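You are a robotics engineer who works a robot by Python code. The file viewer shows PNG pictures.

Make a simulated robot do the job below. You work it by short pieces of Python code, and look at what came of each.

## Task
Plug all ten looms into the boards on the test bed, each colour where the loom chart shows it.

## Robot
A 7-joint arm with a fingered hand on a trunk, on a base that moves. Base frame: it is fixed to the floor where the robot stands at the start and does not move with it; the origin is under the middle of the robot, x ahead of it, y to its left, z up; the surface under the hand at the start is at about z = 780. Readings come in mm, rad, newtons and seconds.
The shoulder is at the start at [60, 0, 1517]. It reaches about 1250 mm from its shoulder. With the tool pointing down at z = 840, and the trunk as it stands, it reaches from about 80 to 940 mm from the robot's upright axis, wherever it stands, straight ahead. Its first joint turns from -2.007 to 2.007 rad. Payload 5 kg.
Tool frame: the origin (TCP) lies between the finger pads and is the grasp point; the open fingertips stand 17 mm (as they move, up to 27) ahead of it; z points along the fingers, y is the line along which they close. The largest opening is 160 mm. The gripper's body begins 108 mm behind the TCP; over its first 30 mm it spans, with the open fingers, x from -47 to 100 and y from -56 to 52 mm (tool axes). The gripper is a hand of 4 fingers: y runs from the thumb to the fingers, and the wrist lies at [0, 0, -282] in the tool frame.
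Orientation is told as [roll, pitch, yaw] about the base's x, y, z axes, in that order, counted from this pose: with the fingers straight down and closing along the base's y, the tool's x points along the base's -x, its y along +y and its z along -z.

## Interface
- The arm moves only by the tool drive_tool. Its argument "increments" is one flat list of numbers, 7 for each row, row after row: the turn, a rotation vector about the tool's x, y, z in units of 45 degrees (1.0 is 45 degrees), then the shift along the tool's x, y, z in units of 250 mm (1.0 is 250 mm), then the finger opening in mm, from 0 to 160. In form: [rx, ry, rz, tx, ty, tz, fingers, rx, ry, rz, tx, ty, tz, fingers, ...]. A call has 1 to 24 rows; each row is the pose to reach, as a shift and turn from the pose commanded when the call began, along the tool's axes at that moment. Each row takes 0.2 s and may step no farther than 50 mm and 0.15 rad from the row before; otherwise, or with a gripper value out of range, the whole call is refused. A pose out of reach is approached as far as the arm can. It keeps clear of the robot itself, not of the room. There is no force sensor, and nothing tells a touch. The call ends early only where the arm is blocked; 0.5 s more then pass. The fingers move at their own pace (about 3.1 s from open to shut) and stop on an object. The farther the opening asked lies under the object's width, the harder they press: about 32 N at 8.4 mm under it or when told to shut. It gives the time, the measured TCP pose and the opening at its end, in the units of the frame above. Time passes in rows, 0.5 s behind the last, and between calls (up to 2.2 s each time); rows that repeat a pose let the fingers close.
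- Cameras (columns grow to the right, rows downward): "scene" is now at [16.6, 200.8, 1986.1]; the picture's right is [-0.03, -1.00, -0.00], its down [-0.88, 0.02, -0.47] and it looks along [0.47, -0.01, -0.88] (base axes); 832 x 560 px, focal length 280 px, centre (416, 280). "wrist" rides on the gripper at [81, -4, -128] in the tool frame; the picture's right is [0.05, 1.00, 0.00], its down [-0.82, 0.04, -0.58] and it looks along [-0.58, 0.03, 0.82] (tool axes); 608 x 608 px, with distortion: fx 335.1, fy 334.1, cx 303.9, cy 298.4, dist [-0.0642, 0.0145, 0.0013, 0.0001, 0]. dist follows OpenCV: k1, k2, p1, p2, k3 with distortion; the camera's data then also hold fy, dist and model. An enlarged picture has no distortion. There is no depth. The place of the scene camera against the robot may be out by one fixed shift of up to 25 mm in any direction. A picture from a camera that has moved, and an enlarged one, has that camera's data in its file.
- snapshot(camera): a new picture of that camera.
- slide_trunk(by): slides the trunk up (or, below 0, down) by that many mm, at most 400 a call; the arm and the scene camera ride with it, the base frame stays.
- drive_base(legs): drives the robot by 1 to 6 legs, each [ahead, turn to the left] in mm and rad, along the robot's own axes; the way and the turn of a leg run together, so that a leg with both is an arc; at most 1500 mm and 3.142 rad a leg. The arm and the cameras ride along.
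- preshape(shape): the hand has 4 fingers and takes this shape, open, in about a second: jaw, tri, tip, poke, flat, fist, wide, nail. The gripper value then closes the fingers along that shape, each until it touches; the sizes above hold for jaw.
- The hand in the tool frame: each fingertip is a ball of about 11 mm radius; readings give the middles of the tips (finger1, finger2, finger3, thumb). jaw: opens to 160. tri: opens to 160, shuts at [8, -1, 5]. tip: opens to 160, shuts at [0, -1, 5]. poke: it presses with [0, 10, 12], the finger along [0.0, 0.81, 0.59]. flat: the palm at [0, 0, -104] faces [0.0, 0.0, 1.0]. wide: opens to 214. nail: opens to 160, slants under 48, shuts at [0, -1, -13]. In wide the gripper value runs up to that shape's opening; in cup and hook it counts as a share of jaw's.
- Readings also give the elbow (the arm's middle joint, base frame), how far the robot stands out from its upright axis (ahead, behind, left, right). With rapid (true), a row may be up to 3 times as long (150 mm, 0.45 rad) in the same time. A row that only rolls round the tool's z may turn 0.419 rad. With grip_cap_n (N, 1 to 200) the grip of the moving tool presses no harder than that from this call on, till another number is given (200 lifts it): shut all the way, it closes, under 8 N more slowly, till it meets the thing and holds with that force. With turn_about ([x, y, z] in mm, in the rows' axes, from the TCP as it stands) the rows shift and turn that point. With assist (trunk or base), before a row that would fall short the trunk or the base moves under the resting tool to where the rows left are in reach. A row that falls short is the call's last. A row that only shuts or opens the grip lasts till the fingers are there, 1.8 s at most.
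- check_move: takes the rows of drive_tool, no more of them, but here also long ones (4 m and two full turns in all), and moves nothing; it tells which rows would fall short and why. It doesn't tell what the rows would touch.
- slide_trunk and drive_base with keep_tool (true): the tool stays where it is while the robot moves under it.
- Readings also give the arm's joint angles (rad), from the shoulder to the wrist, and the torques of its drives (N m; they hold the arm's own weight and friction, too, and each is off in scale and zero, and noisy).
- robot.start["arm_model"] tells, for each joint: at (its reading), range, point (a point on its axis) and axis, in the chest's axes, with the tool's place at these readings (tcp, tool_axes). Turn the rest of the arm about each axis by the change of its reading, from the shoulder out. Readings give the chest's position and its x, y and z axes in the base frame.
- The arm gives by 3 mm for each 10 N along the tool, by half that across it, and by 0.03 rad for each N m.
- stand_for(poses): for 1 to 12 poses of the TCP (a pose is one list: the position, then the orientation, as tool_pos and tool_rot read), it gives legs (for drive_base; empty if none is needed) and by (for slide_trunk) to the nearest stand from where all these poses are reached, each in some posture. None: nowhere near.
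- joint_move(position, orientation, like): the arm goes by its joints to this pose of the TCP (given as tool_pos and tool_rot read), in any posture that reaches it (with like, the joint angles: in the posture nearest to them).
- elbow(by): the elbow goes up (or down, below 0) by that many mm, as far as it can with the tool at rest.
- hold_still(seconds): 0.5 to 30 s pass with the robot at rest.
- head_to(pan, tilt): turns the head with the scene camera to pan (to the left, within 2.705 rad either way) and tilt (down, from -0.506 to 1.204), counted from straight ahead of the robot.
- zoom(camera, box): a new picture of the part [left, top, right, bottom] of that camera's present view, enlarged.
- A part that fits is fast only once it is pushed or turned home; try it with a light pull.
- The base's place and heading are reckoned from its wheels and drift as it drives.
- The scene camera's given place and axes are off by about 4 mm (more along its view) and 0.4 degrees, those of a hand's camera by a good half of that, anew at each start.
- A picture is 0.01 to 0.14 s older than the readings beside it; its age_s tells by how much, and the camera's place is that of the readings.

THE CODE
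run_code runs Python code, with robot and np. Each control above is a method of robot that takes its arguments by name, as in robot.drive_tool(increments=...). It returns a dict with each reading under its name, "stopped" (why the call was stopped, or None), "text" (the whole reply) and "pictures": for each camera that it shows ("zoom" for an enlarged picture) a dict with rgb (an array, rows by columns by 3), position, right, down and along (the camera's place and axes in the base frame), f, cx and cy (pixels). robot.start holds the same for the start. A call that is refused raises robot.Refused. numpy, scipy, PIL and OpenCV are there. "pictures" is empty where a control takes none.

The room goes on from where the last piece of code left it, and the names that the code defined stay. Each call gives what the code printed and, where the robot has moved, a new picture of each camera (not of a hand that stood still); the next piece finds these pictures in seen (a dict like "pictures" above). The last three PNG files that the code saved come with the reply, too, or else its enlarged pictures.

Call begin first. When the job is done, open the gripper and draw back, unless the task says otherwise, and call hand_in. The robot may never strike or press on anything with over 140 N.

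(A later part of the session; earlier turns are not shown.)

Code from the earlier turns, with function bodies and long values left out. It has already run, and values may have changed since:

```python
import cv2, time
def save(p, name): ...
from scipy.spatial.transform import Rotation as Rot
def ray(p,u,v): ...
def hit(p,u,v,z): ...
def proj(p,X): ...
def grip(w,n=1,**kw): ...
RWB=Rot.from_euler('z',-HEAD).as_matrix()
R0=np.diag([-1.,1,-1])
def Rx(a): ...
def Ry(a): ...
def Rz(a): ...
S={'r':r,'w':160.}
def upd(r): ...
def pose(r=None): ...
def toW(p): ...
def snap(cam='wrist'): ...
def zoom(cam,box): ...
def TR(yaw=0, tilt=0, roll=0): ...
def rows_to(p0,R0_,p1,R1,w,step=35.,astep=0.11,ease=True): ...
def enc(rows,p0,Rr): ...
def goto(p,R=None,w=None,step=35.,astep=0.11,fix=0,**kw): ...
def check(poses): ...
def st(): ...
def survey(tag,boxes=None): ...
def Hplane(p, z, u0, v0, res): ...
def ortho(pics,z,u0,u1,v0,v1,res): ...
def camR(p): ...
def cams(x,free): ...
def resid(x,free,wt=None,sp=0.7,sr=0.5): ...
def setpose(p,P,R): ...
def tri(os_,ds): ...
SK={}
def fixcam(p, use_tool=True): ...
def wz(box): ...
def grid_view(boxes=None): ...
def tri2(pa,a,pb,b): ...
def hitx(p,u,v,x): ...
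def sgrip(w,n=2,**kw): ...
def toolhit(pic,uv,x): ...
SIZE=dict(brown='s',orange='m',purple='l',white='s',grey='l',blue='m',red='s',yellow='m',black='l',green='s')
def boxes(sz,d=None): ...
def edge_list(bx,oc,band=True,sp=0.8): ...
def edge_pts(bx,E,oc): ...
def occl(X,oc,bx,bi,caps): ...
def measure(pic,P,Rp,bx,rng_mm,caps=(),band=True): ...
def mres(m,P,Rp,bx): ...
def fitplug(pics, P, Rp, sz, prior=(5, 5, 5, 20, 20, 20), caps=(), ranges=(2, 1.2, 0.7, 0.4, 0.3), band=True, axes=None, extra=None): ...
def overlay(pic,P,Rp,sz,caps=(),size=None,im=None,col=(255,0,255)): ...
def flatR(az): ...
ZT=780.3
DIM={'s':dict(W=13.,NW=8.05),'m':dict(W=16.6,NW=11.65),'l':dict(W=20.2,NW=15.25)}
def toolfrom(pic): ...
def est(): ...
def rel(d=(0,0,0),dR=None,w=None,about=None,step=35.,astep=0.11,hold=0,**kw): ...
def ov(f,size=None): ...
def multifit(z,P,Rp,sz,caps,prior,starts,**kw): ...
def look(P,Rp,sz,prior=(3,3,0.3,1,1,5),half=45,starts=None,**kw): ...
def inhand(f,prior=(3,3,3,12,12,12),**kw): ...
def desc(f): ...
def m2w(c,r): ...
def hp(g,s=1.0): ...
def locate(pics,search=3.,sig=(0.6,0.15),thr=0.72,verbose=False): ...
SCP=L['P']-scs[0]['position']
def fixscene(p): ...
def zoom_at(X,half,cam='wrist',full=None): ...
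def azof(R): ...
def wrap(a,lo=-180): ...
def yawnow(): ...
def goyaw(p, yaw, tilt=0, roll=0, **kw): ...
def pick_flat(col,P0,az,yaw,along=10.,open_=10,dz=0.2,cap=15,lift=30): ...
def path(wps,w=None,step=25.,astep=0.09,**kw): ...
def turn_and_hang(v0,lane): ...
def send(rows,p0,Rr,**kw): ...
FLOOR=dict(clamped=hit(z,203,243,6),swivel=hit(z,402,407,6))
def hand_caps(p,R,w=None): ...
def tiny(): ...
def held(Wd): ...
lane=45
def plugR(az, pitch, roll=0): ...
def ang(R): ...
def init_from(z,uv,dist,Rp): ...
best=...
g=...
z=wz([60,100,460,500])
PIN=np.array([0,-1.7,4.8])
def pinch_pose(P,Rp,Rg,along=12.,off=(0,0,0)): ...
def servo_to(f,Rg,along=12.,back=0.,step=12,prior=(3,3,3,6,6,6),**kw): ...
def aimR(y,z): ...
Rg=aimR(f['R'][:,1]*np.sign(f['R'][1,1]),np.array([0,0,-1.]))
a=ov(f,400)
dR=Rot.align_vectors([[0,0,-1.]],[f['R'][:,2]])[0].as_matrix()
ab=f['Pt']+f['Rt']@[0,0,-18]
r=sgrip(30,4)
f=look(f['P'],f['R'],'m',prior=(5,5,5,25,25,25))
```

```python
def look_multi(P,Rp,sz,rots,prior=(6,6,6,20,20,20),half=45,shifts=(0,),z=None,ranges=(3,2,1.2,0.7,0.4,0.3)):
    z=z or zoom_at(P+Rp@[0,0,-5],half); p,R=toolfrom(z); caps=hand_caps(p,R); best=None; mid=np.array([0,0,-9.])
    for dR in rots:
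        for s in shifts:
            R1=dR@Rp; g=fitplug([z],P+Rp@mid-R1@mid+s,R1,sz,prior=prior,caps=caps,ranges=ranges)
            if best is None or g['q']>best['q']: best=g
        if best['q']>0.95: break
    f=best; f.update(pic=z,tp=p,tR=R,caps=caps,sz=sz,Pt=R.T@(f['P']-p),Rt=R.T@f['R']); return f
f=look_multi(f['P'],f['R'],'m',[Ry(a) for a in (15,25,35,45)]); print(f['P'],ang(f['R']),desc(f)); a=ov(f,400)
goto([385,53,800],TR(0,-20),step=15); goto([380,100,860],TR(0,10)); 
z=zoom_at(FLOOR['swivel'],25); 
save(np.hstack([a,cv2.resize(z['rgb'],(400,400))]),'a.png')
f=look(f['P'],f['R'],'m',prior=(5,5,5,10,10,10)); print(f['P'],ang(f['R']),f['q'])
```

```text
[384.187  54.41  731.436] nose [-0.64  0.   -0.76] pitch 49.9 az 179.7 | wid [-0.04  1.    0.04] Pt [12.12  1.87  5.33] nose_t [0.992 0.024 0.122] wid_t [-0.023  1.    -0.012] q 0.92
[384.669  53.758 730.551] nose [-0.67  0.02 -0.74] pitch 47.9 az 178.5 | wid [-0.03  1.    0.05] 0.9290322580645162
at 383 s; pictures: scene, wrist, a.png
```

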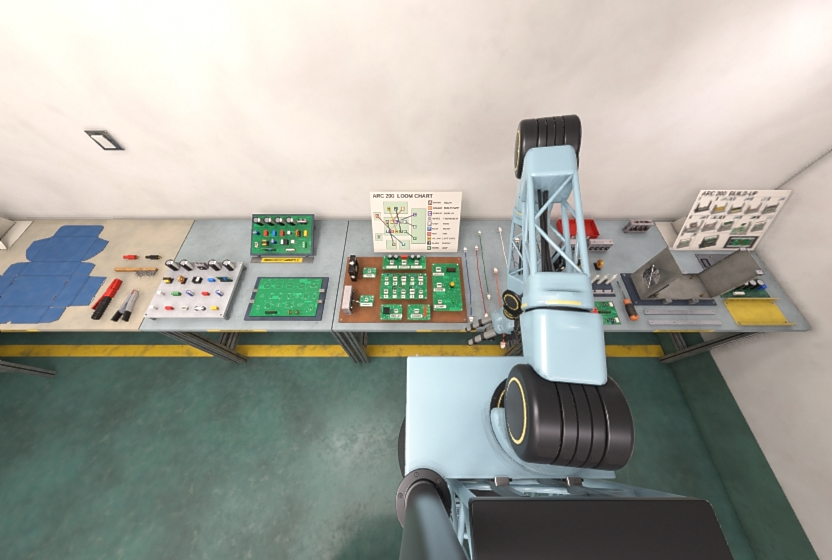

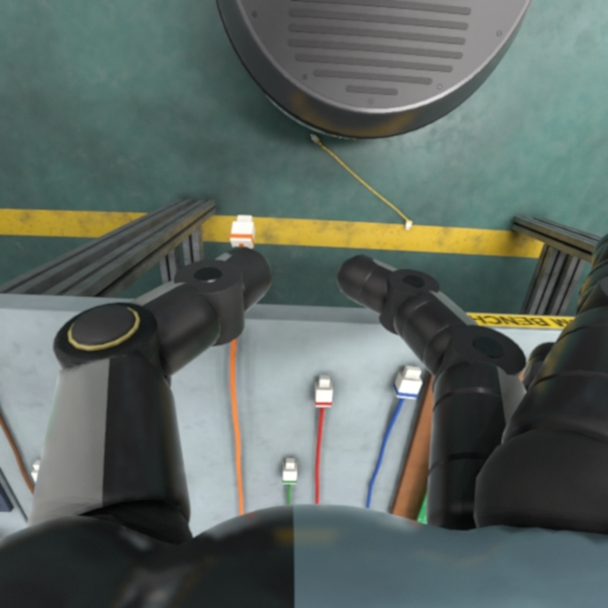

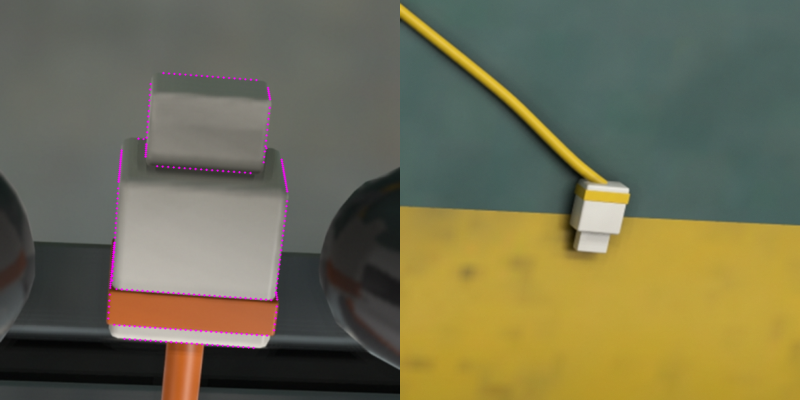

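```python
goto([480,200,1000],TR(0,10),w=27)
upd(robot.head_to(pan=1.9,tilt=1.1)); s1=fixscene(snap('scene')); save(s1,'a.png')
upd(robot.head_to(pan=-2.2,tilt=1.1)); s2=fixscene(snap('scene')); save(s2,'b.png')
upd(robot.head_to(pan=0,tilt=1.05)); print(S['r']['stands out'],S['r']['robot x, y, heading'])
```

```text
[593.0, 310.0, 350.0, 350.0] [33.4, 219.0, -0.172]
at 393 s; pictures: scene, wrist, a.png, b.png
```

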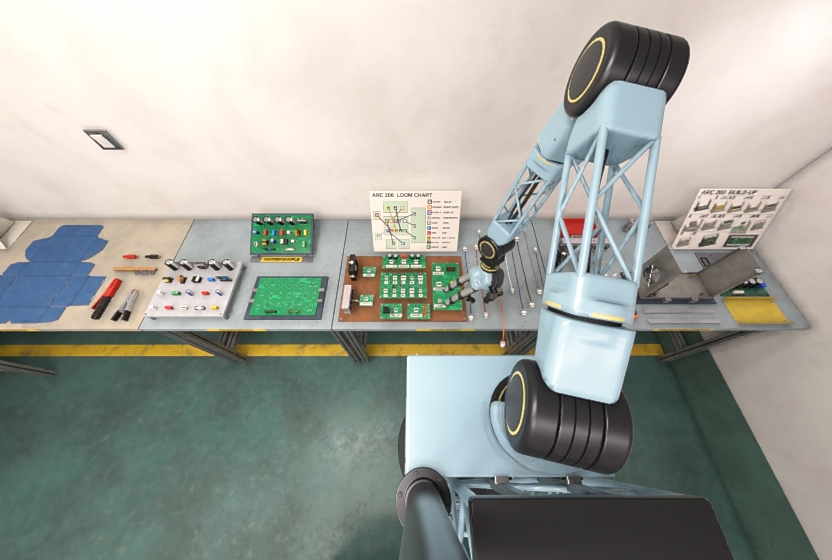

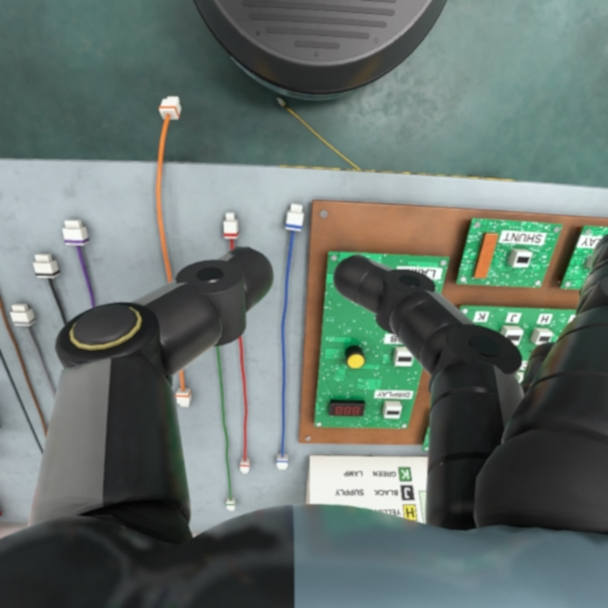

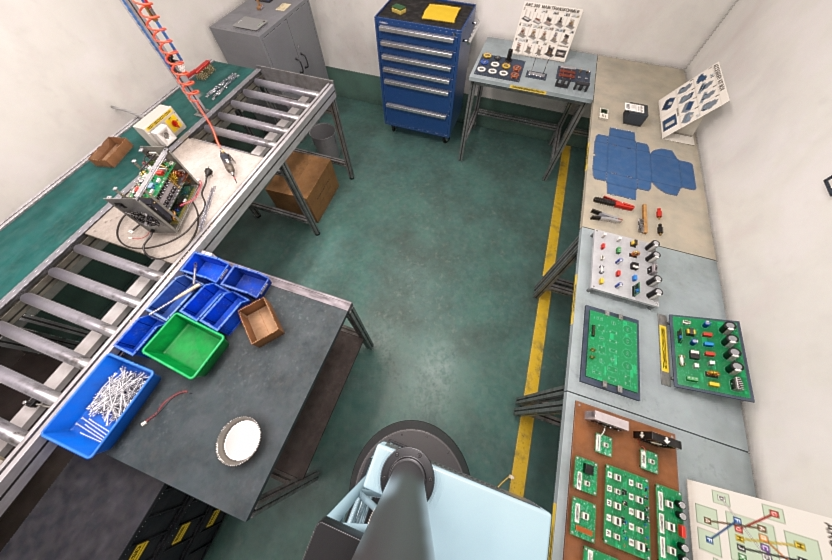

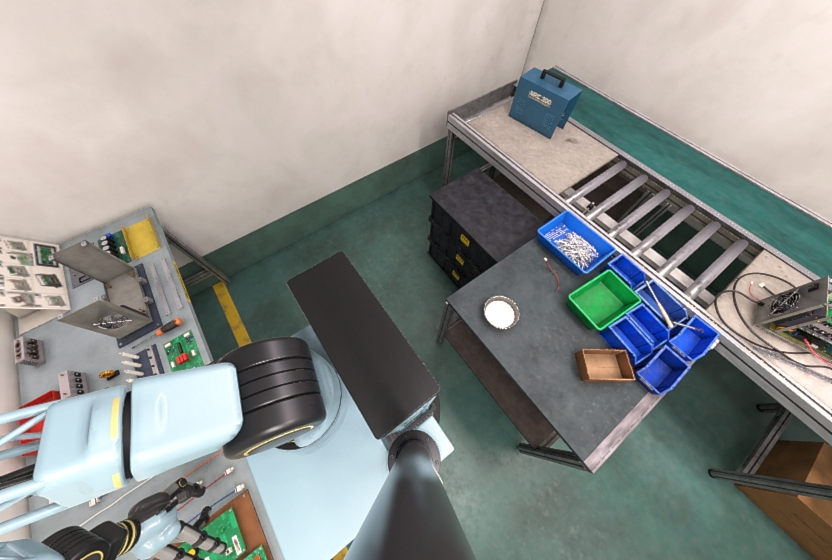

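```python
print('legs',hit(s1,371,348,0),hit(s1,316,478,0),hit(s2,440,344,0),hit(s2,520,449,0))
for zz in (750,800,850): print(zz,hit(s1,352,302,zz),hit(s1,247,521,zz),hit(s2,447,299,zz),hit(s2,592,472,zz))
print('wall right',hit(s2,300,240,0),'crates',hit(s2,430,255,0),'bench legs',hit(s1,517,405,0))
def base_pose(p,R):
    Rb=RWB.T@R@R0.T; return [float(x) for x in list(RWB.T@np.array(p,float))+list(Rot.from_matrix(Rb).as_euler('xyz'))]
print(robot.stand_for(poses=[base_pose([306,133,0],TR(54)),base_pose([306,133,200],TR(54))])['text'])
print(RWB@np.r_[S['r']['robot x, y, heading'][:2],0])
tiny()
```

```text
legs [-527.861  846.537    0.   ] [-530.189   59.432    0.   ] [-533.665   77.245    0.   ] [-532.039  851.834    0.   ]
750 [-523.429  881.912  750.   ] [-518.225   52.604  750.   ] [-523.749   46.727  750.   ] [-523.884  868.055  750.   ]
800 [-505.089  866.267  800.   ] [-500.102   71.681  800.   ] [-506.215   60.539  800.   ] [-506.345  847.479  800.   ]
850 [-486.748  850.622  850.   ] [-481.98    90.759  850.   ] [-488.681   74.352  850.   ] [-488.805  826.903  850.   ]
wall right [ -122.27  -1301.791     0.   ] crates [-918.363 -546.24    -0.   ] bench legs [490.494 817.701   0.   ]
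legs: [[-150.0, 0.0]]
by: -600.0
[ -5.24 221.47   0.  ]
at 393 s; pictures: scene, wrist, t.png
```

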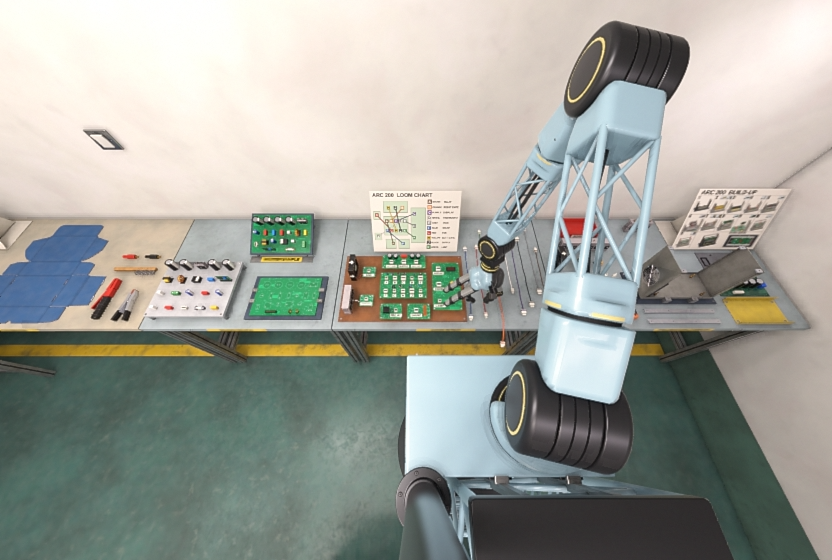

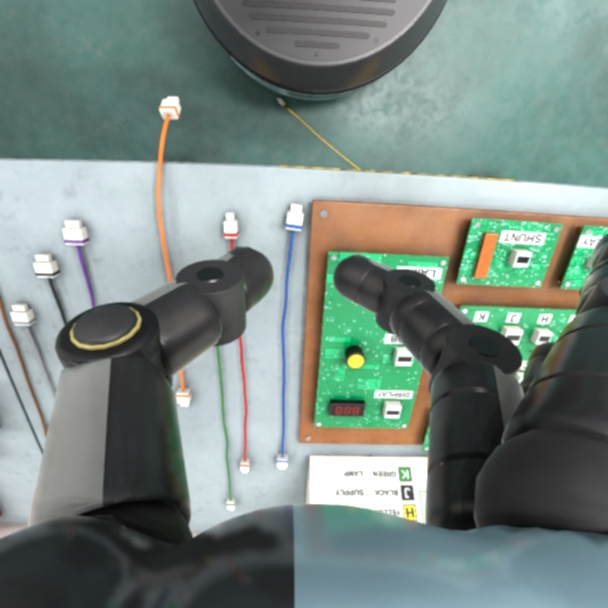

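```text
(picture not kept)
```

```python
HOME=np.array(S['r']['robot x, y, heading'])
goto([520,221,1150],TR(0,10),w=27); st()
r=upd(robot.drive_base(legs=[[-40,0],[0,-np.pi/2],[-500,0]])); st(); print(r['robot x, y, heading'],RWB@np.r_[r['robot x, y, heading'][:2],0],RWB@r['elbow'],r['stands out'])
upd(robot.head_to(pan=0.3,tilt=1.1))
tiny()
```

```text
t 395.0 p [ 521.1  221.5 1148.9] z [-0.175 -0.002 -0.985] y [ 0.001  1.    -0.002] w 26.7 q [0.394, 0.71, 0.461, 2.192, -0.586, 0.557, -1.037] trunk 152.0
t 402.5 p [ -44.7  195.7 1147.6] z [-0.001  0.177 -0.984] y [ 1.    -0.002 -0.001] w 26.7 q [0.394, 0.71, 0.461, 2.19, -0.585, 0.557, -1.037] trunk 152.0
[85.0, 721.2, -1.74] [-41.865 724.984   0.   ] [-162.678  326.767 1834.   ] [642.0, 310.0, 350.0, 350.0]
at 404 s; pictures: scene, wrist, t.png
```

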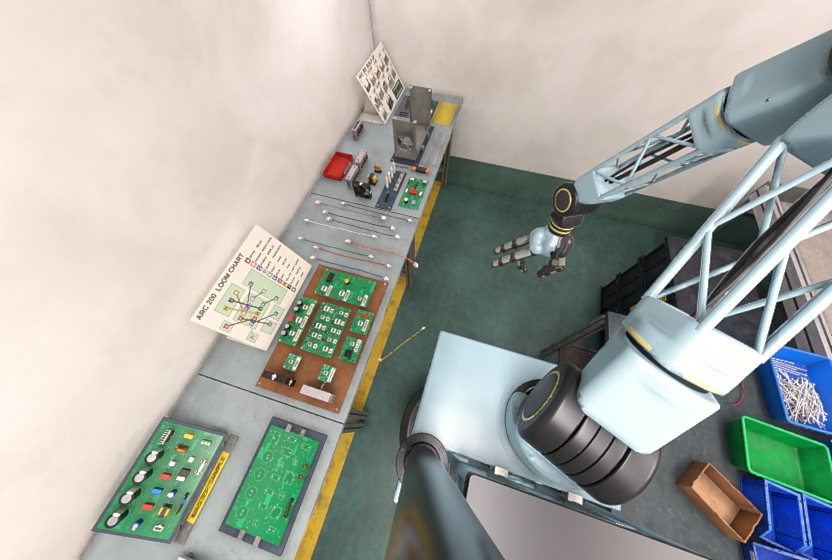

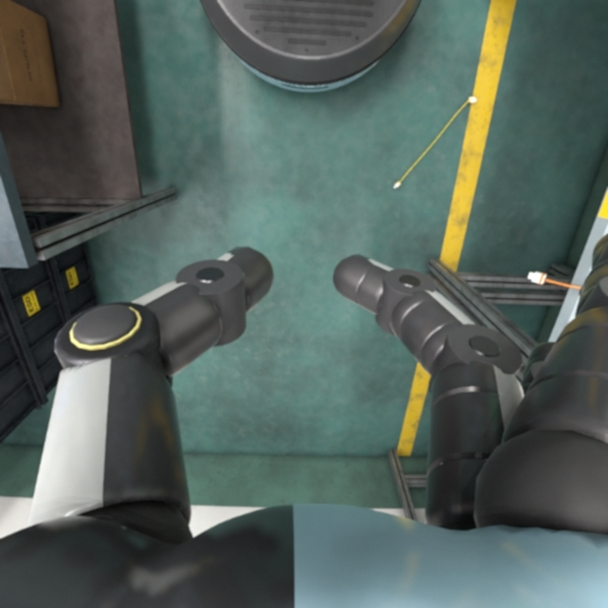

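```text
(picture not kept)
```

```python
upd(robot.slide_trunk(by=-400)); upd(robot.slide_trunk(by=-270)); st()
print(check([([200,150,350],TR(-127)),([306,133,150],TR(-127)),([306,133,0],TR(-127))]))
upd(robot.preshape(shape='nail'))
goto([150,160,380],TR(-110),w=27); print(RWB@S['r']['elbow'])
goto([290,135,160],TR(-127),w=27); st(); print(RWB@S['r']['elbow'])
z=zoom_at([306,133,6],50); save(z,'a.png')
```

```text
t 412.9 p [-43.1 195.4 480. ] z [-0.001  0.175 -0.985] y [ 1.    -0.    -0.001] w 26.7 q [0.396, 0.71, 0.463, 2.19, -0.585, 0.559, -1.035] trunk 822.0
every row is in reach
fingertips at the last pose, as now bent (base frame): [[430.0, 9.0, 14.0], [340.0, 62.0, -8.0], [386.0, -32.0, 13.0], [305.0, 99.0, -5.0]]
[  67.046  266.95  1102.7  ]
t 419.2 p [290.4 137.5 162.3] z [ 0.001  0.003 -1.   ] y [ 0.8   -0.601 -0.001] w 29.7 q [-0.48, 1.333, 0.106, 1.627, -0.506, 0.211, 0.079] trunk 822.0
[190.46 222.56 885.9 ]
at 419 s; pictures: scene, wrist, a.png
```

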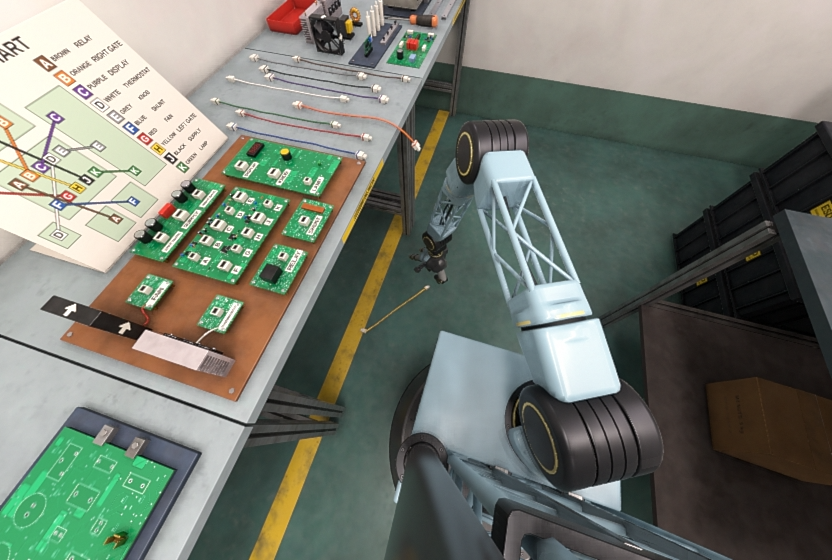

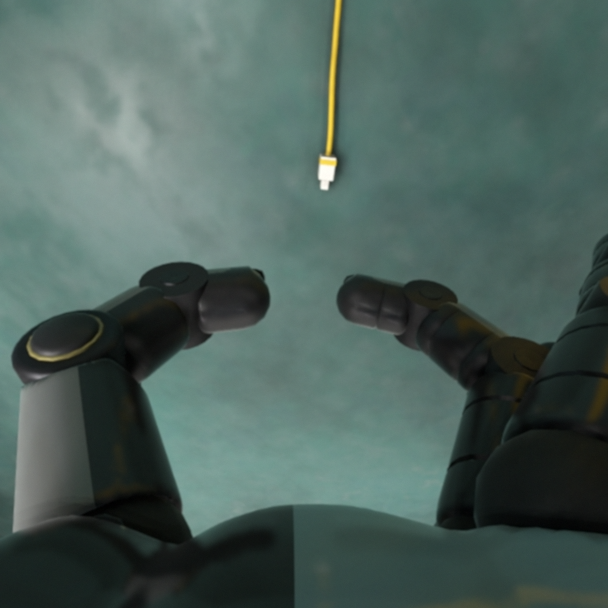

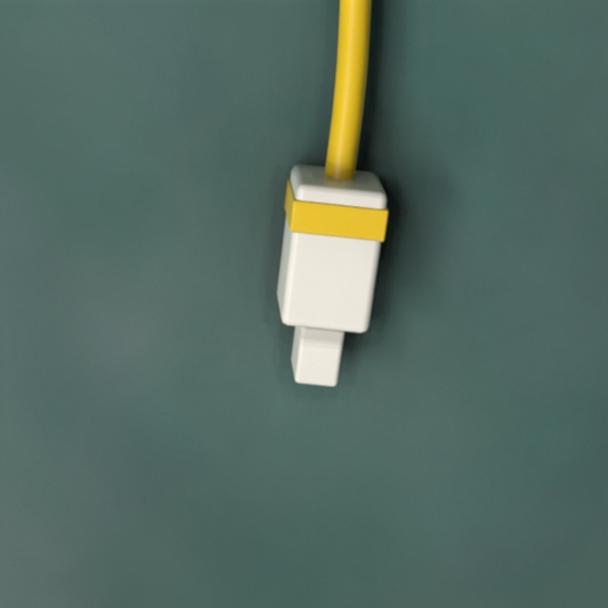

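```python
def pick_nail(col,P0,az,yaw,zs=ZT,side=False,along=9.,open_=10,cap=6,lift=30,prior=(5,5,0.5,1,1,8),high=45):
    sz=SIZE[col]; Wd,H=(12.,DIM[sz]['W']) if side else (DIM[sz]['W'],12.05)
    P0=np.array([P0[0],P0[1],zs+H/2]); Rp=flatR(az)@Rz(90 if side else 0); c=P0-Rp[:,2]*along
    if S['r']['shape']!='nail': upd(robot.preshape(shape='nail'))
    S['w']=Wd+open_
    goyaw([c[0],c[1],max(pose()[0][2],zs+110)],yaw); goto([c[0],c[1],zs+high],TR(yaw)); sgrip(Wd+open_,3)
    f=look(P0,Rp,sz,prior=prior); print(' found',f['P'].round(1),round(azof(f['R']),1),round(f['q'],2))
    if f['q']<0.75: save(ov(f),'a.png'); raise RuntimeError('poor fit')
    for dz in (6.,1.0,0.0):
        Rg=TR(yaw+wrap(azof(f['R'])-az)); c=f['P']-f['R'][:,2]*along
        tgt=np.r_[c[:2],f['P'][2]-H/2-1.85+dz]-Rg@np.array([0,-1.5,0])
        rel(tgt-f['tp'],Rg@f['tR'].T,step=12)
        f=look(f['P'],f['R'],sz,prior=(3,3,0.8,1,1,4))
    print(' at grip',desc(f))
    r=sgrip(0,3,grip_cap_n=cap); rel([0,0,lift],step=10)
    f['Pt'][1]=-1.6; f=inhand(f); ft=S['r']['fingertips']; print(' held %.1f'%(ft[1][1]-ft[3][1]),desc(f)); f['Wd']=Wd; return f
P0=hit(z,325,328,16.6); P1=hit(z,336,200,16.6); az=np.degrees(np.arctan2(*(P0-P1)[[1,0]])); print(P0,az)
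f=pick_nail('yellow',P0,az,az,zs=0.3,side=True,prior=(5,5,1.5,1,1,8)); save(ov(f,400),'a.png')
```

```text
[308.569 132.874  16.6  ] -126.65663505014548
 found [307.9 133.3   8.8] -129.7 0.99
 at grip Pt [ -8.84  -1.5  -10.69] nose_t [-0.999 -0.    -0.046] wid_t [-0.046  0.003  0.999] q 1.00
 held 30.1 Pt [ -8.87  -1.22 -10.72] nose_t [-0.999  0.005 -0.048] wid_t [-0.048 -0.025  0.999] q 0.98
at 428 s; pictures: scene, wrist, a.png
```

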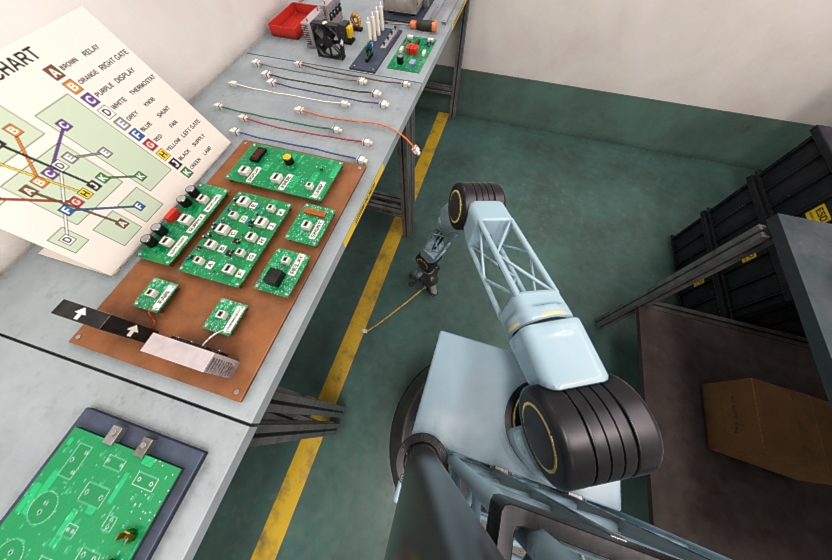

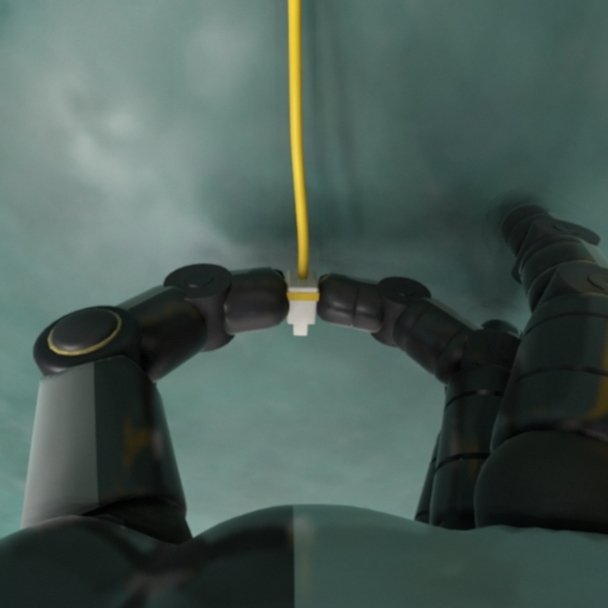

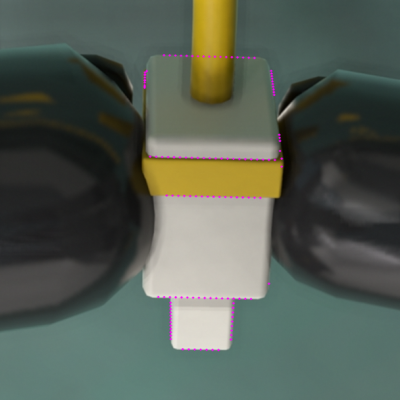

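```python
path([([250,130,150],None),([120,125,330],None),([0,120,470],TR(-110)),([-40,130,560],TR(-100))],step=22); held(12)
upd(robot.slide_trunk(by=400)); held(12); upd(robot.slide_trunk(by=270)); held(12); st()
r=upd(robot.drive_base(legs=[[500,0]])); held(12); print(RWB@np.r_[r['robot x, y, heading'][:2],0])
r=upd(robot.drive_base(legs=[[0,np.pi/2],[37,0]])); held(12); st(); print(r['robot x, y, heading'],HOME)
upd(robot.head_to(pan=0,tilt=1.05))
scs=[fixscene(zoom('scene',b)) for b in ([330,248,410,302],[395,248,475,302],[330,272,410,326],[395,272,475,326])]
L=locate(scs,search=22,sig=(15,1),thr=0.65,verbose=True)
L=locate([setpose(s_,L['P'],L['R']) for s_ in scs],search=2,sig=(15,1),thr=0.65,verbose=True)
dRw=L['R']@camR(scs[0]).T; print('turn',np.degrees(Rot.from_matrix(dRw).as_rotvec()),'shift',L['P']-scs[0]['position'])
save(zoom_at([560,200,1000],75,'scene'),'a.png')
```

```text
t 445.3 p [ -37.1  133.5 1230.4] z [-0.003 -0.006 -1.   ] y [ 0.983 -0.184 -0.002] w 7.9 q [0.476, 0.595, 0.586, 2.173, -0.651, 0.545, -0.782] trunk 141.0
[-45.851 215.102   0.   ]
t 454.2 p [ 579.8  242.6 1228.5] z [ 0.006 -0.005 -1.   ] y [ 0.155  0.988 -0.004] w 8.0 q [0.476, 0.593, 0.586, 2.173, -0.651, 0.545, -0.784] trunk 142.0
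[27.9, 216.9, -0.145] [ 33.4   219.     -0.172]
locate n 597 med 0.101 corr [-0.73 -0.31 -0.05  0.02 -0.02 -0.35]
locate n 593 med 0.098 corr [ 0.22  0.11 -0.07 -0.01  0.01  0.  ]
turn [ 0.012 -0.017 -0.351] shift [-0.508 -0.2   -0.123]
at 457 s; pictures: scene, wrist, a.png
```

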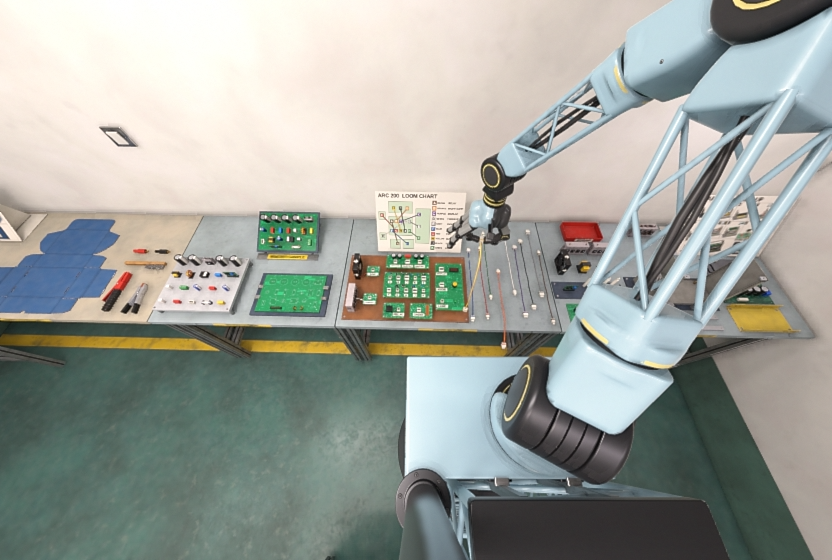

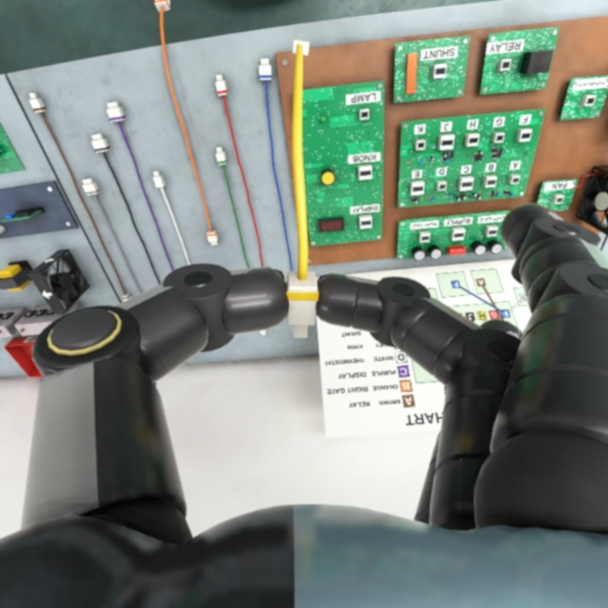

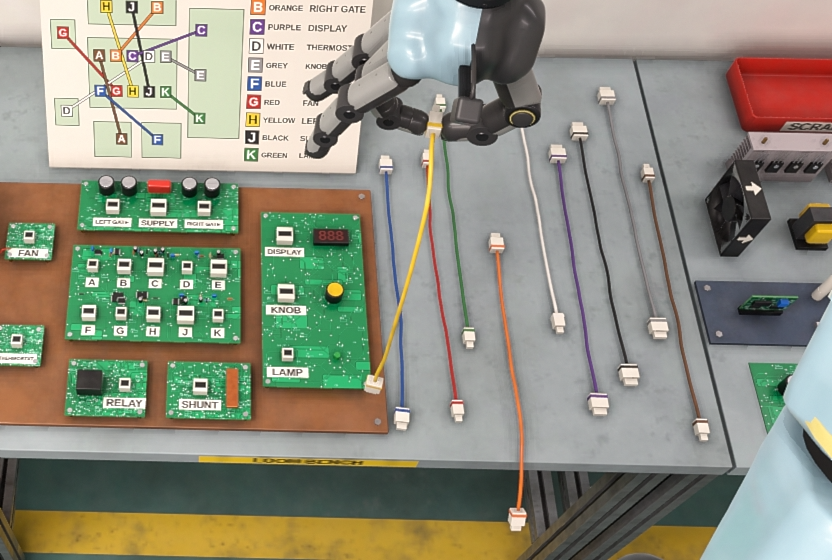

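```python
cpos=scs[0]['position']; dZ=Rz(np.degrees(Rot.from_matrix(dRw).as_rotvec())[2])
TWB=-dZ@cpos+cpos+np.array([-0.5,-0.2,0]); RWB=dZ@RWB; SCP=dZ@SCP
def pose(r=None):
    r=r or S['r']
    return RWB@np.array(r['tool_pos'],float)+TWB, RWB@Rot.from_euler('xyz',r['tool_rot']).as_matrix()@R0
def toW(p):
    q=dict(p)
    for k in ('position','right','down','along'): q[k]=RWB@np.array(p[k],float)
    q['position']=q['position']+TWB
    return q
locate([wz([304,20,560,200])],verbose=True)
lane=14
goto([625,lane,1190],TR(0),step=20); upd(robot.hold_still(seconds=1.5)); held(12)
path([([625,lane,1100],None),([720,lane,990],None),([810,lane,860],None),([840,lane,805],TR(0,0,9))],step=16); held(12)
goto([845,lane,790],TR(0,0,9),step=8,fix=1); p,R=est(); rel([0,0,784.5-p[2]],step=5); st()
sgrip(22,4); rel([0,0,110],step=25)
goto([620,100,930],TR(0,0))
save(zoom_at([700,30,780],55,'scene'),'a.png')
```

```text
locate n 144 med 0.085 corr [-0.12 -0.51  0.63  0.01 -0.03  0.01]
t 471.7 p [845.5  15.8 784.8] z [-0.002  0.156 -0.988] y [0.001 0.988 0.156] w 7.6 q [0.538, 1.805, 0.648, 0.648, -0.682, 0.874, -1.712] trunk 142.0
at 478 s; pictures: scene, wrist, a.png
```

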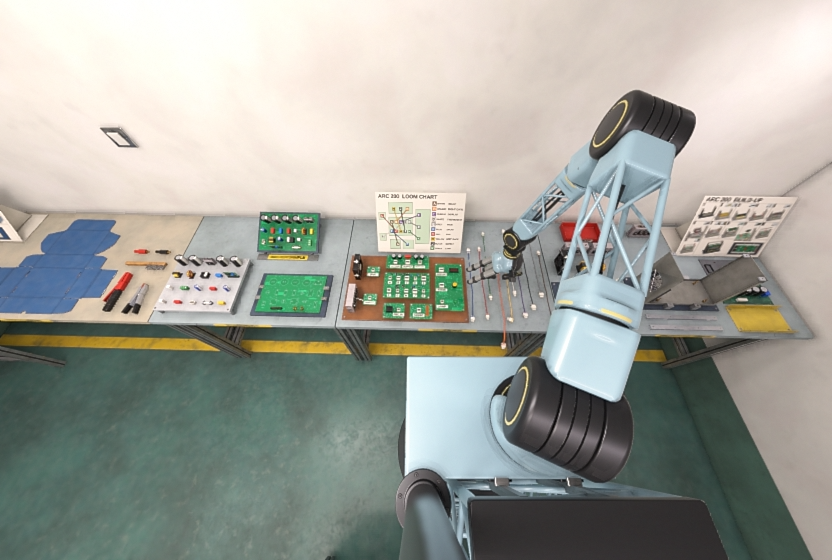

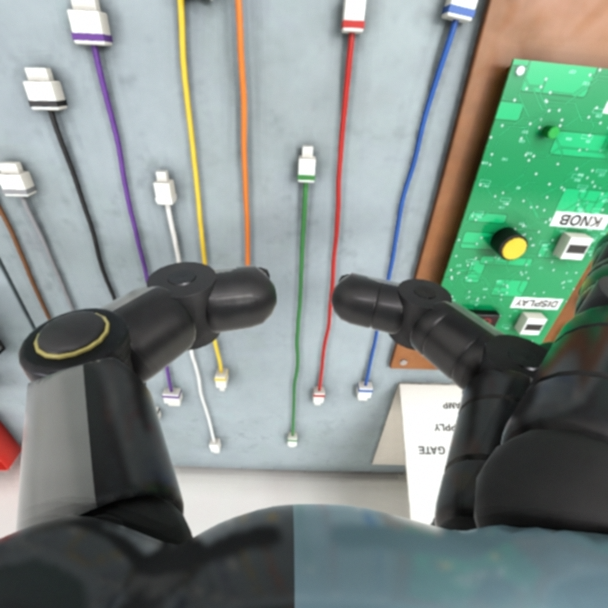

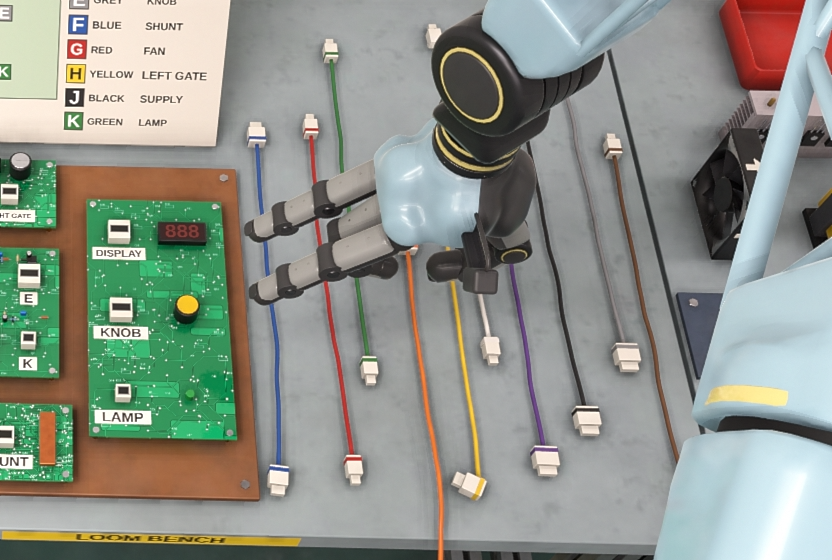

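```python
BOX={'bench':([443.5,-1300,755],[1045,2000,ZT]),'beam':([462,-1300,712],[520,2000,755]),'bed':([471,210,780],[820,777,790.5]),
 'main':([579,385,790],[716,603,802.3]),'gate':([739,388,790],[818,600,802.3]),'rightb':([522,227,790],[774,359,802.3]),'fanb':([691,628,790],[747,690,802.3]),'thb':([542,628,790],[597,690,802.3]),
 'relb':([479,498,790],[553,594,802.3]),'shb':([479,373,790],[553,474,802.3]),'relay':([502,552,800],[532,583,820.5]),'shunt':([492,387,800],[545,403,809]),
 'caps1':([789,520,800],[813,577,822.5]),'caps2':([789,411,800],[813,468,822.5]),'film':([794,478,800],[812,511,814]),'disp':([720,243,800],[750,294,811]),'knob':([637,257,800],[659,279,824]),'led':([558,263,800],[568,273,810]),
 'sink':([505,716,790],[618,753,862]),'fan':([678,714,790],[764,743,880]),'parts1':([692,405,800],[712,582,811]),'parts2':([628,395,800],[647,550,811])}
HALF={'s':6.4,'m':8.2,'l':10.}
MAIN=dict(brown='A',orange='B',purple='C',white='D',grey='E',blue='F',red='G',yellow='H',black='J',green='K')
PERI=dict(brown='REL',orange='RG',purple='DISP',white='TH',grey='KNOB',blue='SH',red='FAN',yellow='LG',black='SUP',green='LAMP')
SSZ={**{MAIN[c]:SIZE[c] for c in MAIN},**{PERI[c]:SIZE[c] for c in PERI}}
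for n in SK: SK[n][2]=813.5
DONE={}
def all_boxes(skip=()):
    B=dict(BOX)
    for n,X in SK.items():
        h=HALF[SSZ[n]]; B['s'+n]=([X[0]-h,X[1]-h,800],[X[0]+h,X[1]+h,813.5])
        if n in DONE: w=DIM[SSZ[n]]['W']/2; B['p'+n]=([X[0]-6,X[1]-w,813.5],[X[0]+6,X[1]+w,831.5])
    return {k:v for k,v in B.items() if k not in skip}
def hand_spheres(gap,holding):
    d=(gap-44)/2; C=[]
    F=[(0,20.8+d,5.8),(0,40+d,-10),(0,54.6+d*0.5,-50),(0,35,-110)]; T=[(0,-23.2-d,4),(0,-35.4-d,-16),(0,-58-d*0.5,-51),(0,-38,-108)]
    C+=[('finger',F[0],F[1],10,12),('finger2',F[1],F[2],12,13),('finger3',F[2],F[3],13,14),('thumb',T[0],T[1],11.5,13),('thumb2',T[1],T[2],13,16),('thumb3',T[2],T[3],16,16)]
    for x in (30,-30):
        O=[(x,94.5,4),(x,85,-22),(x,68,-60),(x,37,-107)] if holding else [(x,124,-14),(x,110,-35),(x,82,-67),(x,37,-107)]
        C+=[('outer%+d'%x,O[0],O[1],11.5,12),('outer%+d'%x,O[1],O[2],12,13),('outer%+d'%x,O[2],O[3],13,14)]
    for x in (-30,0,30):
        for z in (-122,-150): C.append(('palm',(x,-38,z),(x,38,z),18,18))
    C+=[('box',(-52,0,-125),(-52,0,-155),15,15),('cam',(86,-4,-128),(90,-4,-140),18,18),('cam',(40,-4,-150),(86,-4,-150),10,10),('wrist',(0,0,-190),(0,0,-282),42,62)]
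    out=[];nm=[]
    for n,a,b,r0,r1 in C:
        a=np.array(a,float);b=np.array(b,float)
        for s in np.linspace(0,1,max(2,int(np.linalg.norm(b-a)/4))): out.append(np.r_[a+(b-a)*s,r0+(r1-r0)*s]); nm.append(n)
    return np.array(out),nm
def clearance(p,R,gap,holding,skip=(),top=3):
    Sx,nm=hand_spheres(gap,holding); X=Sx[:,:3]@R.T+p; res=[]
    for k,(lo,hi) in all_boxes(skip).items():
        lo=np.array(lo);hi=np.array(hi); q=np.maximum(lo-X,X-hi); d=np.linalg.norm(np.maximum(q,0),axis=1)+np.minimum(q.max(1),0)-Sx[:,3]; i=d.argmin(); res.append((round(float(d[i]),1),k,nm[i]))
    n_=np.array([-np.sin(np.radians(62)),0,np.cos(np.radians(62))]); d=(X-[857,0,780])@n_-Sx[:,3]; d[(X[:,1]<226-Sx[:,3])|(X[:,1]>650+Sx[:,3])|(X[:,2]>1050+Sx[:,3])]=999; i=d.argmin(); res.append((round(float(d[i]),1),'chart',nm[i]))
    return sorted(res)[:top]
def pick_nail(col,P0,az,yaw,zs=ZT,side=False,along=9.,open_=8,cap=6,lift=30,prior=(5,5,0.5,1,1,8),high=45,roll=1.5):
    sz=SIZE[col]; Wd,H=(12.,DIM[sz]['W']) if side else (DIM[sz]['W'],12.05)
    P0=np.array([P0[0],P0[1],zs+H/2]); Rp=flatR(az)@Rz(90 if side else 0); c=P0-Rp[:,2]*along
    if S['r']['shape']!='nail': upd(robot.preshape(shape='nail'))
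    S['w']=Wd+open_
    goyaw([c[0],c[1],zs+125],yaw); goto([c[0],c[1],zs+high],TR(yaw)); sgrip(Wd+open_,3)
    f=look(P0,Rp,sz,prior=prior); print(' found',f['P'].round(1),round(azof(f['R']),1),round(f['q'],2))
    if f['q']<0.75: save(ov(f),'a.png'); raise RuntimeError('poor fit')
    for dz in (8.,1.0,0.0):
        Rg=TR(yaw+wrap(azof(f['R'])-az),0,roll); c=f['P']-f['R'][:,2]*along
        tgt=np.r_[c[:2],f['P'][2]-H/2-1.85+dz+25*np.sin(np.radians(roll))+1.5*0]-Rg@np.array([0,-1.3,0])-np.r_[(Rg@[0,0,-10])[:2],0]
        rel(tgt-f['tp'],Rg@f['tR'].T,step=12)
        f=look(f['P'],f['R'],sz,prior=(3,3,0.8,1,1,4))
    print(' at grip',desc(f))
    if f['Pt'][2]>-1.85-H/2+1.4: save(ov(f),'a.png'); raise RuntimeError('too shallow')
    r=sgrip(0,3,grip_cap_n=cap); rel([0,0,lift],step=10)
    f['Pt'][1]=-1.6; f=inhand(f); ft=S['r']['fingertips']; print(' held %.1f'%(ft[1][1]-ft[3][1]),desc(f)); f['Wd']=Wd; return f
f=pick_nail('green',[594,100],180,-172,open_=6); save(ov(f,400),'a.png')
```

```text
found [596.3  99.8 785.3] -180.0 0.97
 at grip Pt [-9.04 -2.89 -5.76] nose_t [-0.99  -0.137 -0.013] wid_t [ 0.137 -0.99  -0.032] q 0.98
Traceback (most recent call last):
  File "code52", line 57, in <module>
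    f=pick_nail('green',[594,100],180,-172,open_=6); save(ov(f,400),'a.png')
  File "code52", line 54, in pick_nail
    if f['Pt'][2]>-1.85-H/2+1.4: save(ov(f),'a.png'); raise RuntimeError('too shallow')
                                                      ^^^^^^^^^^^^^^^^^^^^^^^^^^^^^^^^^
RuntimeError: too shallow
at 492 s; pictures: scene, wrist, a.png
```

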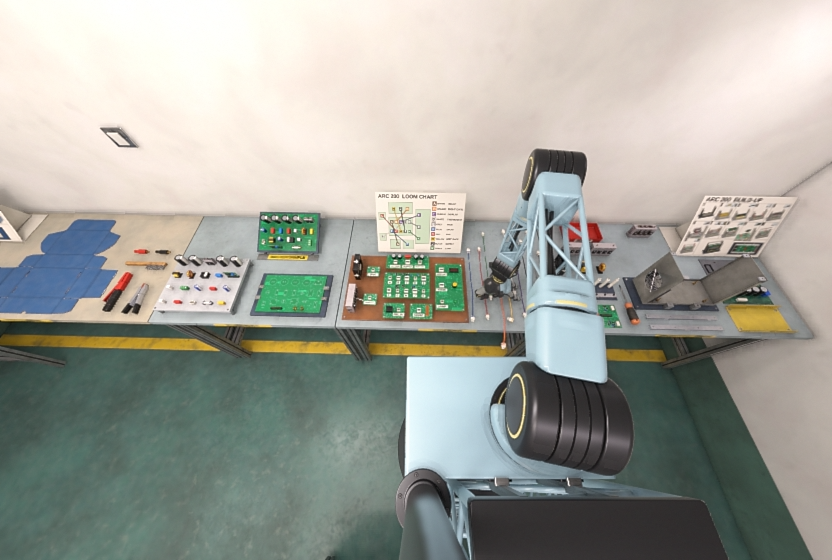

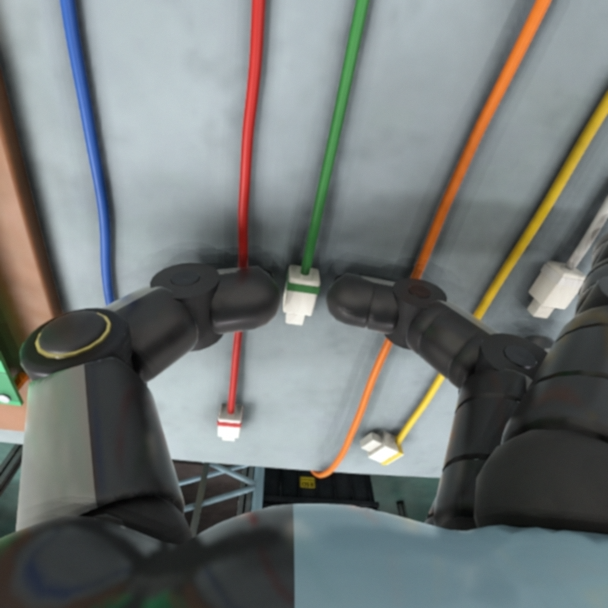

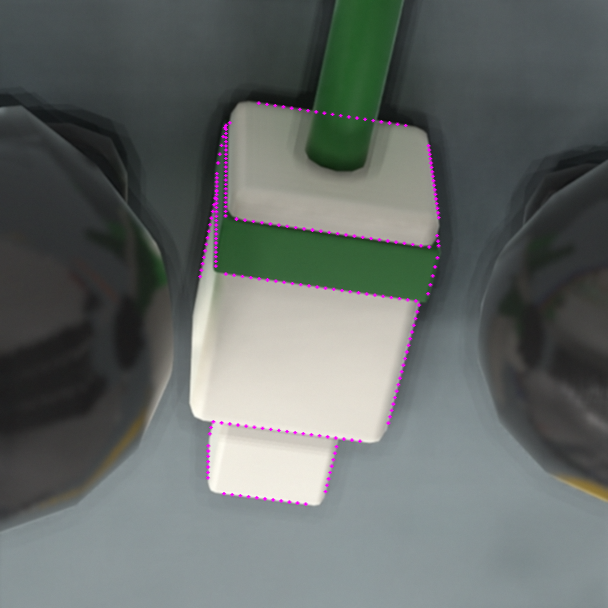

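```python
f=look(np.array([596.3,99.8,786.3]),flatR(180),'s',prior=(3,3,0.8,1,1,4)); print(desc(f),S['r']['joint torques'])
rel(f['tR']@np.array([0,1.0,0])+[0,0,-1.5]); f=look(f['P'],f['R'],'s',prior=(3,3,0.8,1,1,4)); print(desc(f),S['r']['joint torques'])
r=sgrip(0,3,grip_cap_n=6); rel([0,0,30],step=10); f['Pt'][1]=-1.6; f=inhand(f); print(S['r']['fingertips'],desc(f)); save(ov(f,400),'a.png')
```

```text
Pt [-8.99 -2.89 -5.84] nose_t [-0.991 -0.137 -0.012] wid_t [ 0.137 -0.99  -0.03 ] q 0.98 [2.53, -45.85, -2.76, -1.32, 0.27, -0.44, -0.13]
Pt [-8.57 -2.58 -7.1 ] nose_t [-0.991 -0.135 -0.012] wid_t [ 0.135 -0.991 -0.024] q 0.98 [3.63, -43.63, -3.52, -0.9, 0.21, -0.67, -0.15]
[[30.3, 95.4, 5.2], [-0.4, 12.3, -12.1], [-30.2, 104.0, 1.2], [-0.6, -20.0, -14.1]] Pt [-8.31 -4.01 -6.62] nose_t [-0.996 -0.084 -0.016] wid_t [ 0.084 -0.996  0.032] q 1.00
at 495 s; pictures: scene, wrist, a.png
```

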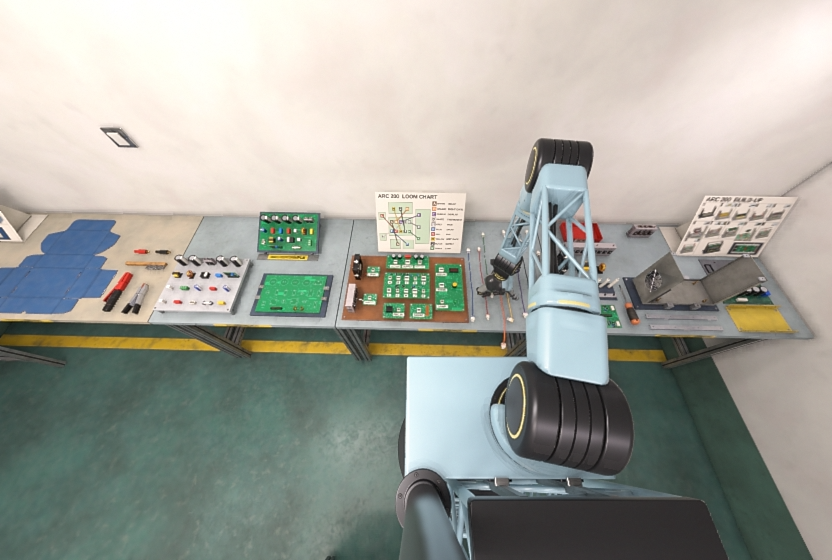

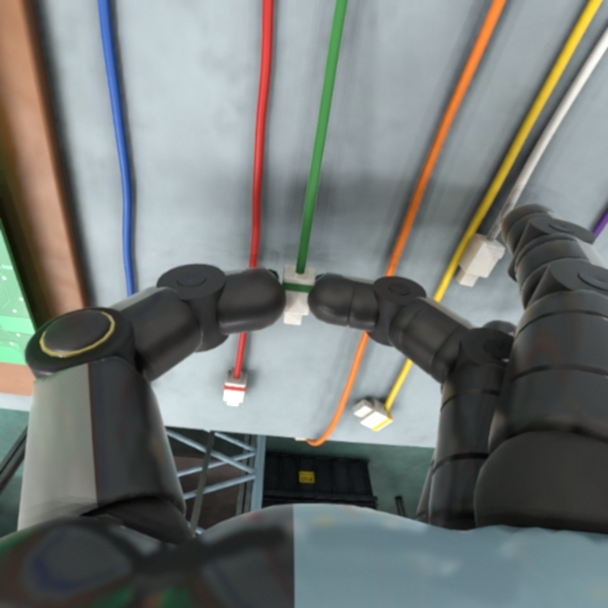

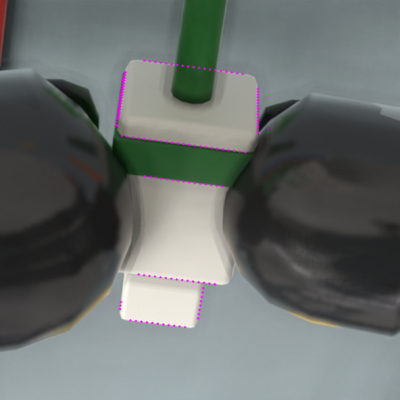

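```python
def lift_turn(f,lane,u_hang=680):
    p,R=pose(); y0=yawnow(); c=-f['Rt'][:,2]; c0=R0@c; yaw=wrap(180-np.degrees(np.arctan2(c0[1],c0[0])),-270); z0=f['Pt'][2]
    path([([p[0]+35,p[1],960],TR(y0)),([u_hang,p[1],1120],None),([u_hang,p[1],1205],None)],step=20); held(f['Wd'])
    vm=np.clip(0.5*(p[1]+lane),-20,60)
    goto([u_hang,vm,1205],TR(0.5*(y0+yaw)),astep=0.1); goto([u_hang-30,lane,1205],TR(yaw),astep=0.1); held(f['Wd'])
    Wd=f['Wd']; f=inhand(f); f['Wd']=Wd; print(' turned',round(yaw),desc(f))
    if f['Pt'][2]>z0+1.0 or f['q']<0.7: save(ov(f,400),'a.png'); raise RuntimeError('creep?')
    return f,yaw
def lay_over_edge(f,yaw,lane,uend=722):
    goto([500,lane,1190],TR(yaw),step=20); held(f['Wd'])
    path([([495,lane,1060],None),([550,lane,940],None)],step=16); held(f['Wd'])
    path([([uend-60,lane,832],None),([uend-15,lane,806],TR(yaw,0,9))],step=14); held(f['Wd'])
    goto([uend,lane,792],TR(yaw,0,9),step=8,fix=1); p,R=est(); rel([0,0,786-p[2]],step=5)
    sgrip(f['Wd']+9,4); rel([0,0,110],step=25)
f['Wd']=13
f,yaw=lift_turn(f,106); lay_over_edge(f,yaw,106)
upd(robot.preshape(shape='tip'))
goyaw([430,106,900],0,w=30); goto([385,106,800],TR(0,0),w=30); st()
save(zoom_at([375,106,725],60),'a.png')
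```

```text
turned 5 Pt [-8.16 -3.93 -7.32] nose_t [-0.996 -0.071 -0.056] wid_t [ 0.069 -0.997  0.038] q 0.98
t 532.4 p [382.8 104.7 802.6] z [-0.003 -0.004 -1.   ] y [-0.002  1.    -0.004] w 30.6 q [0.089, 1.449, -0.206, 2.138, -0.449, -0.48, -1.26] trunk 142.0
at 532 s; pictures: scene, wrist, a.png
```

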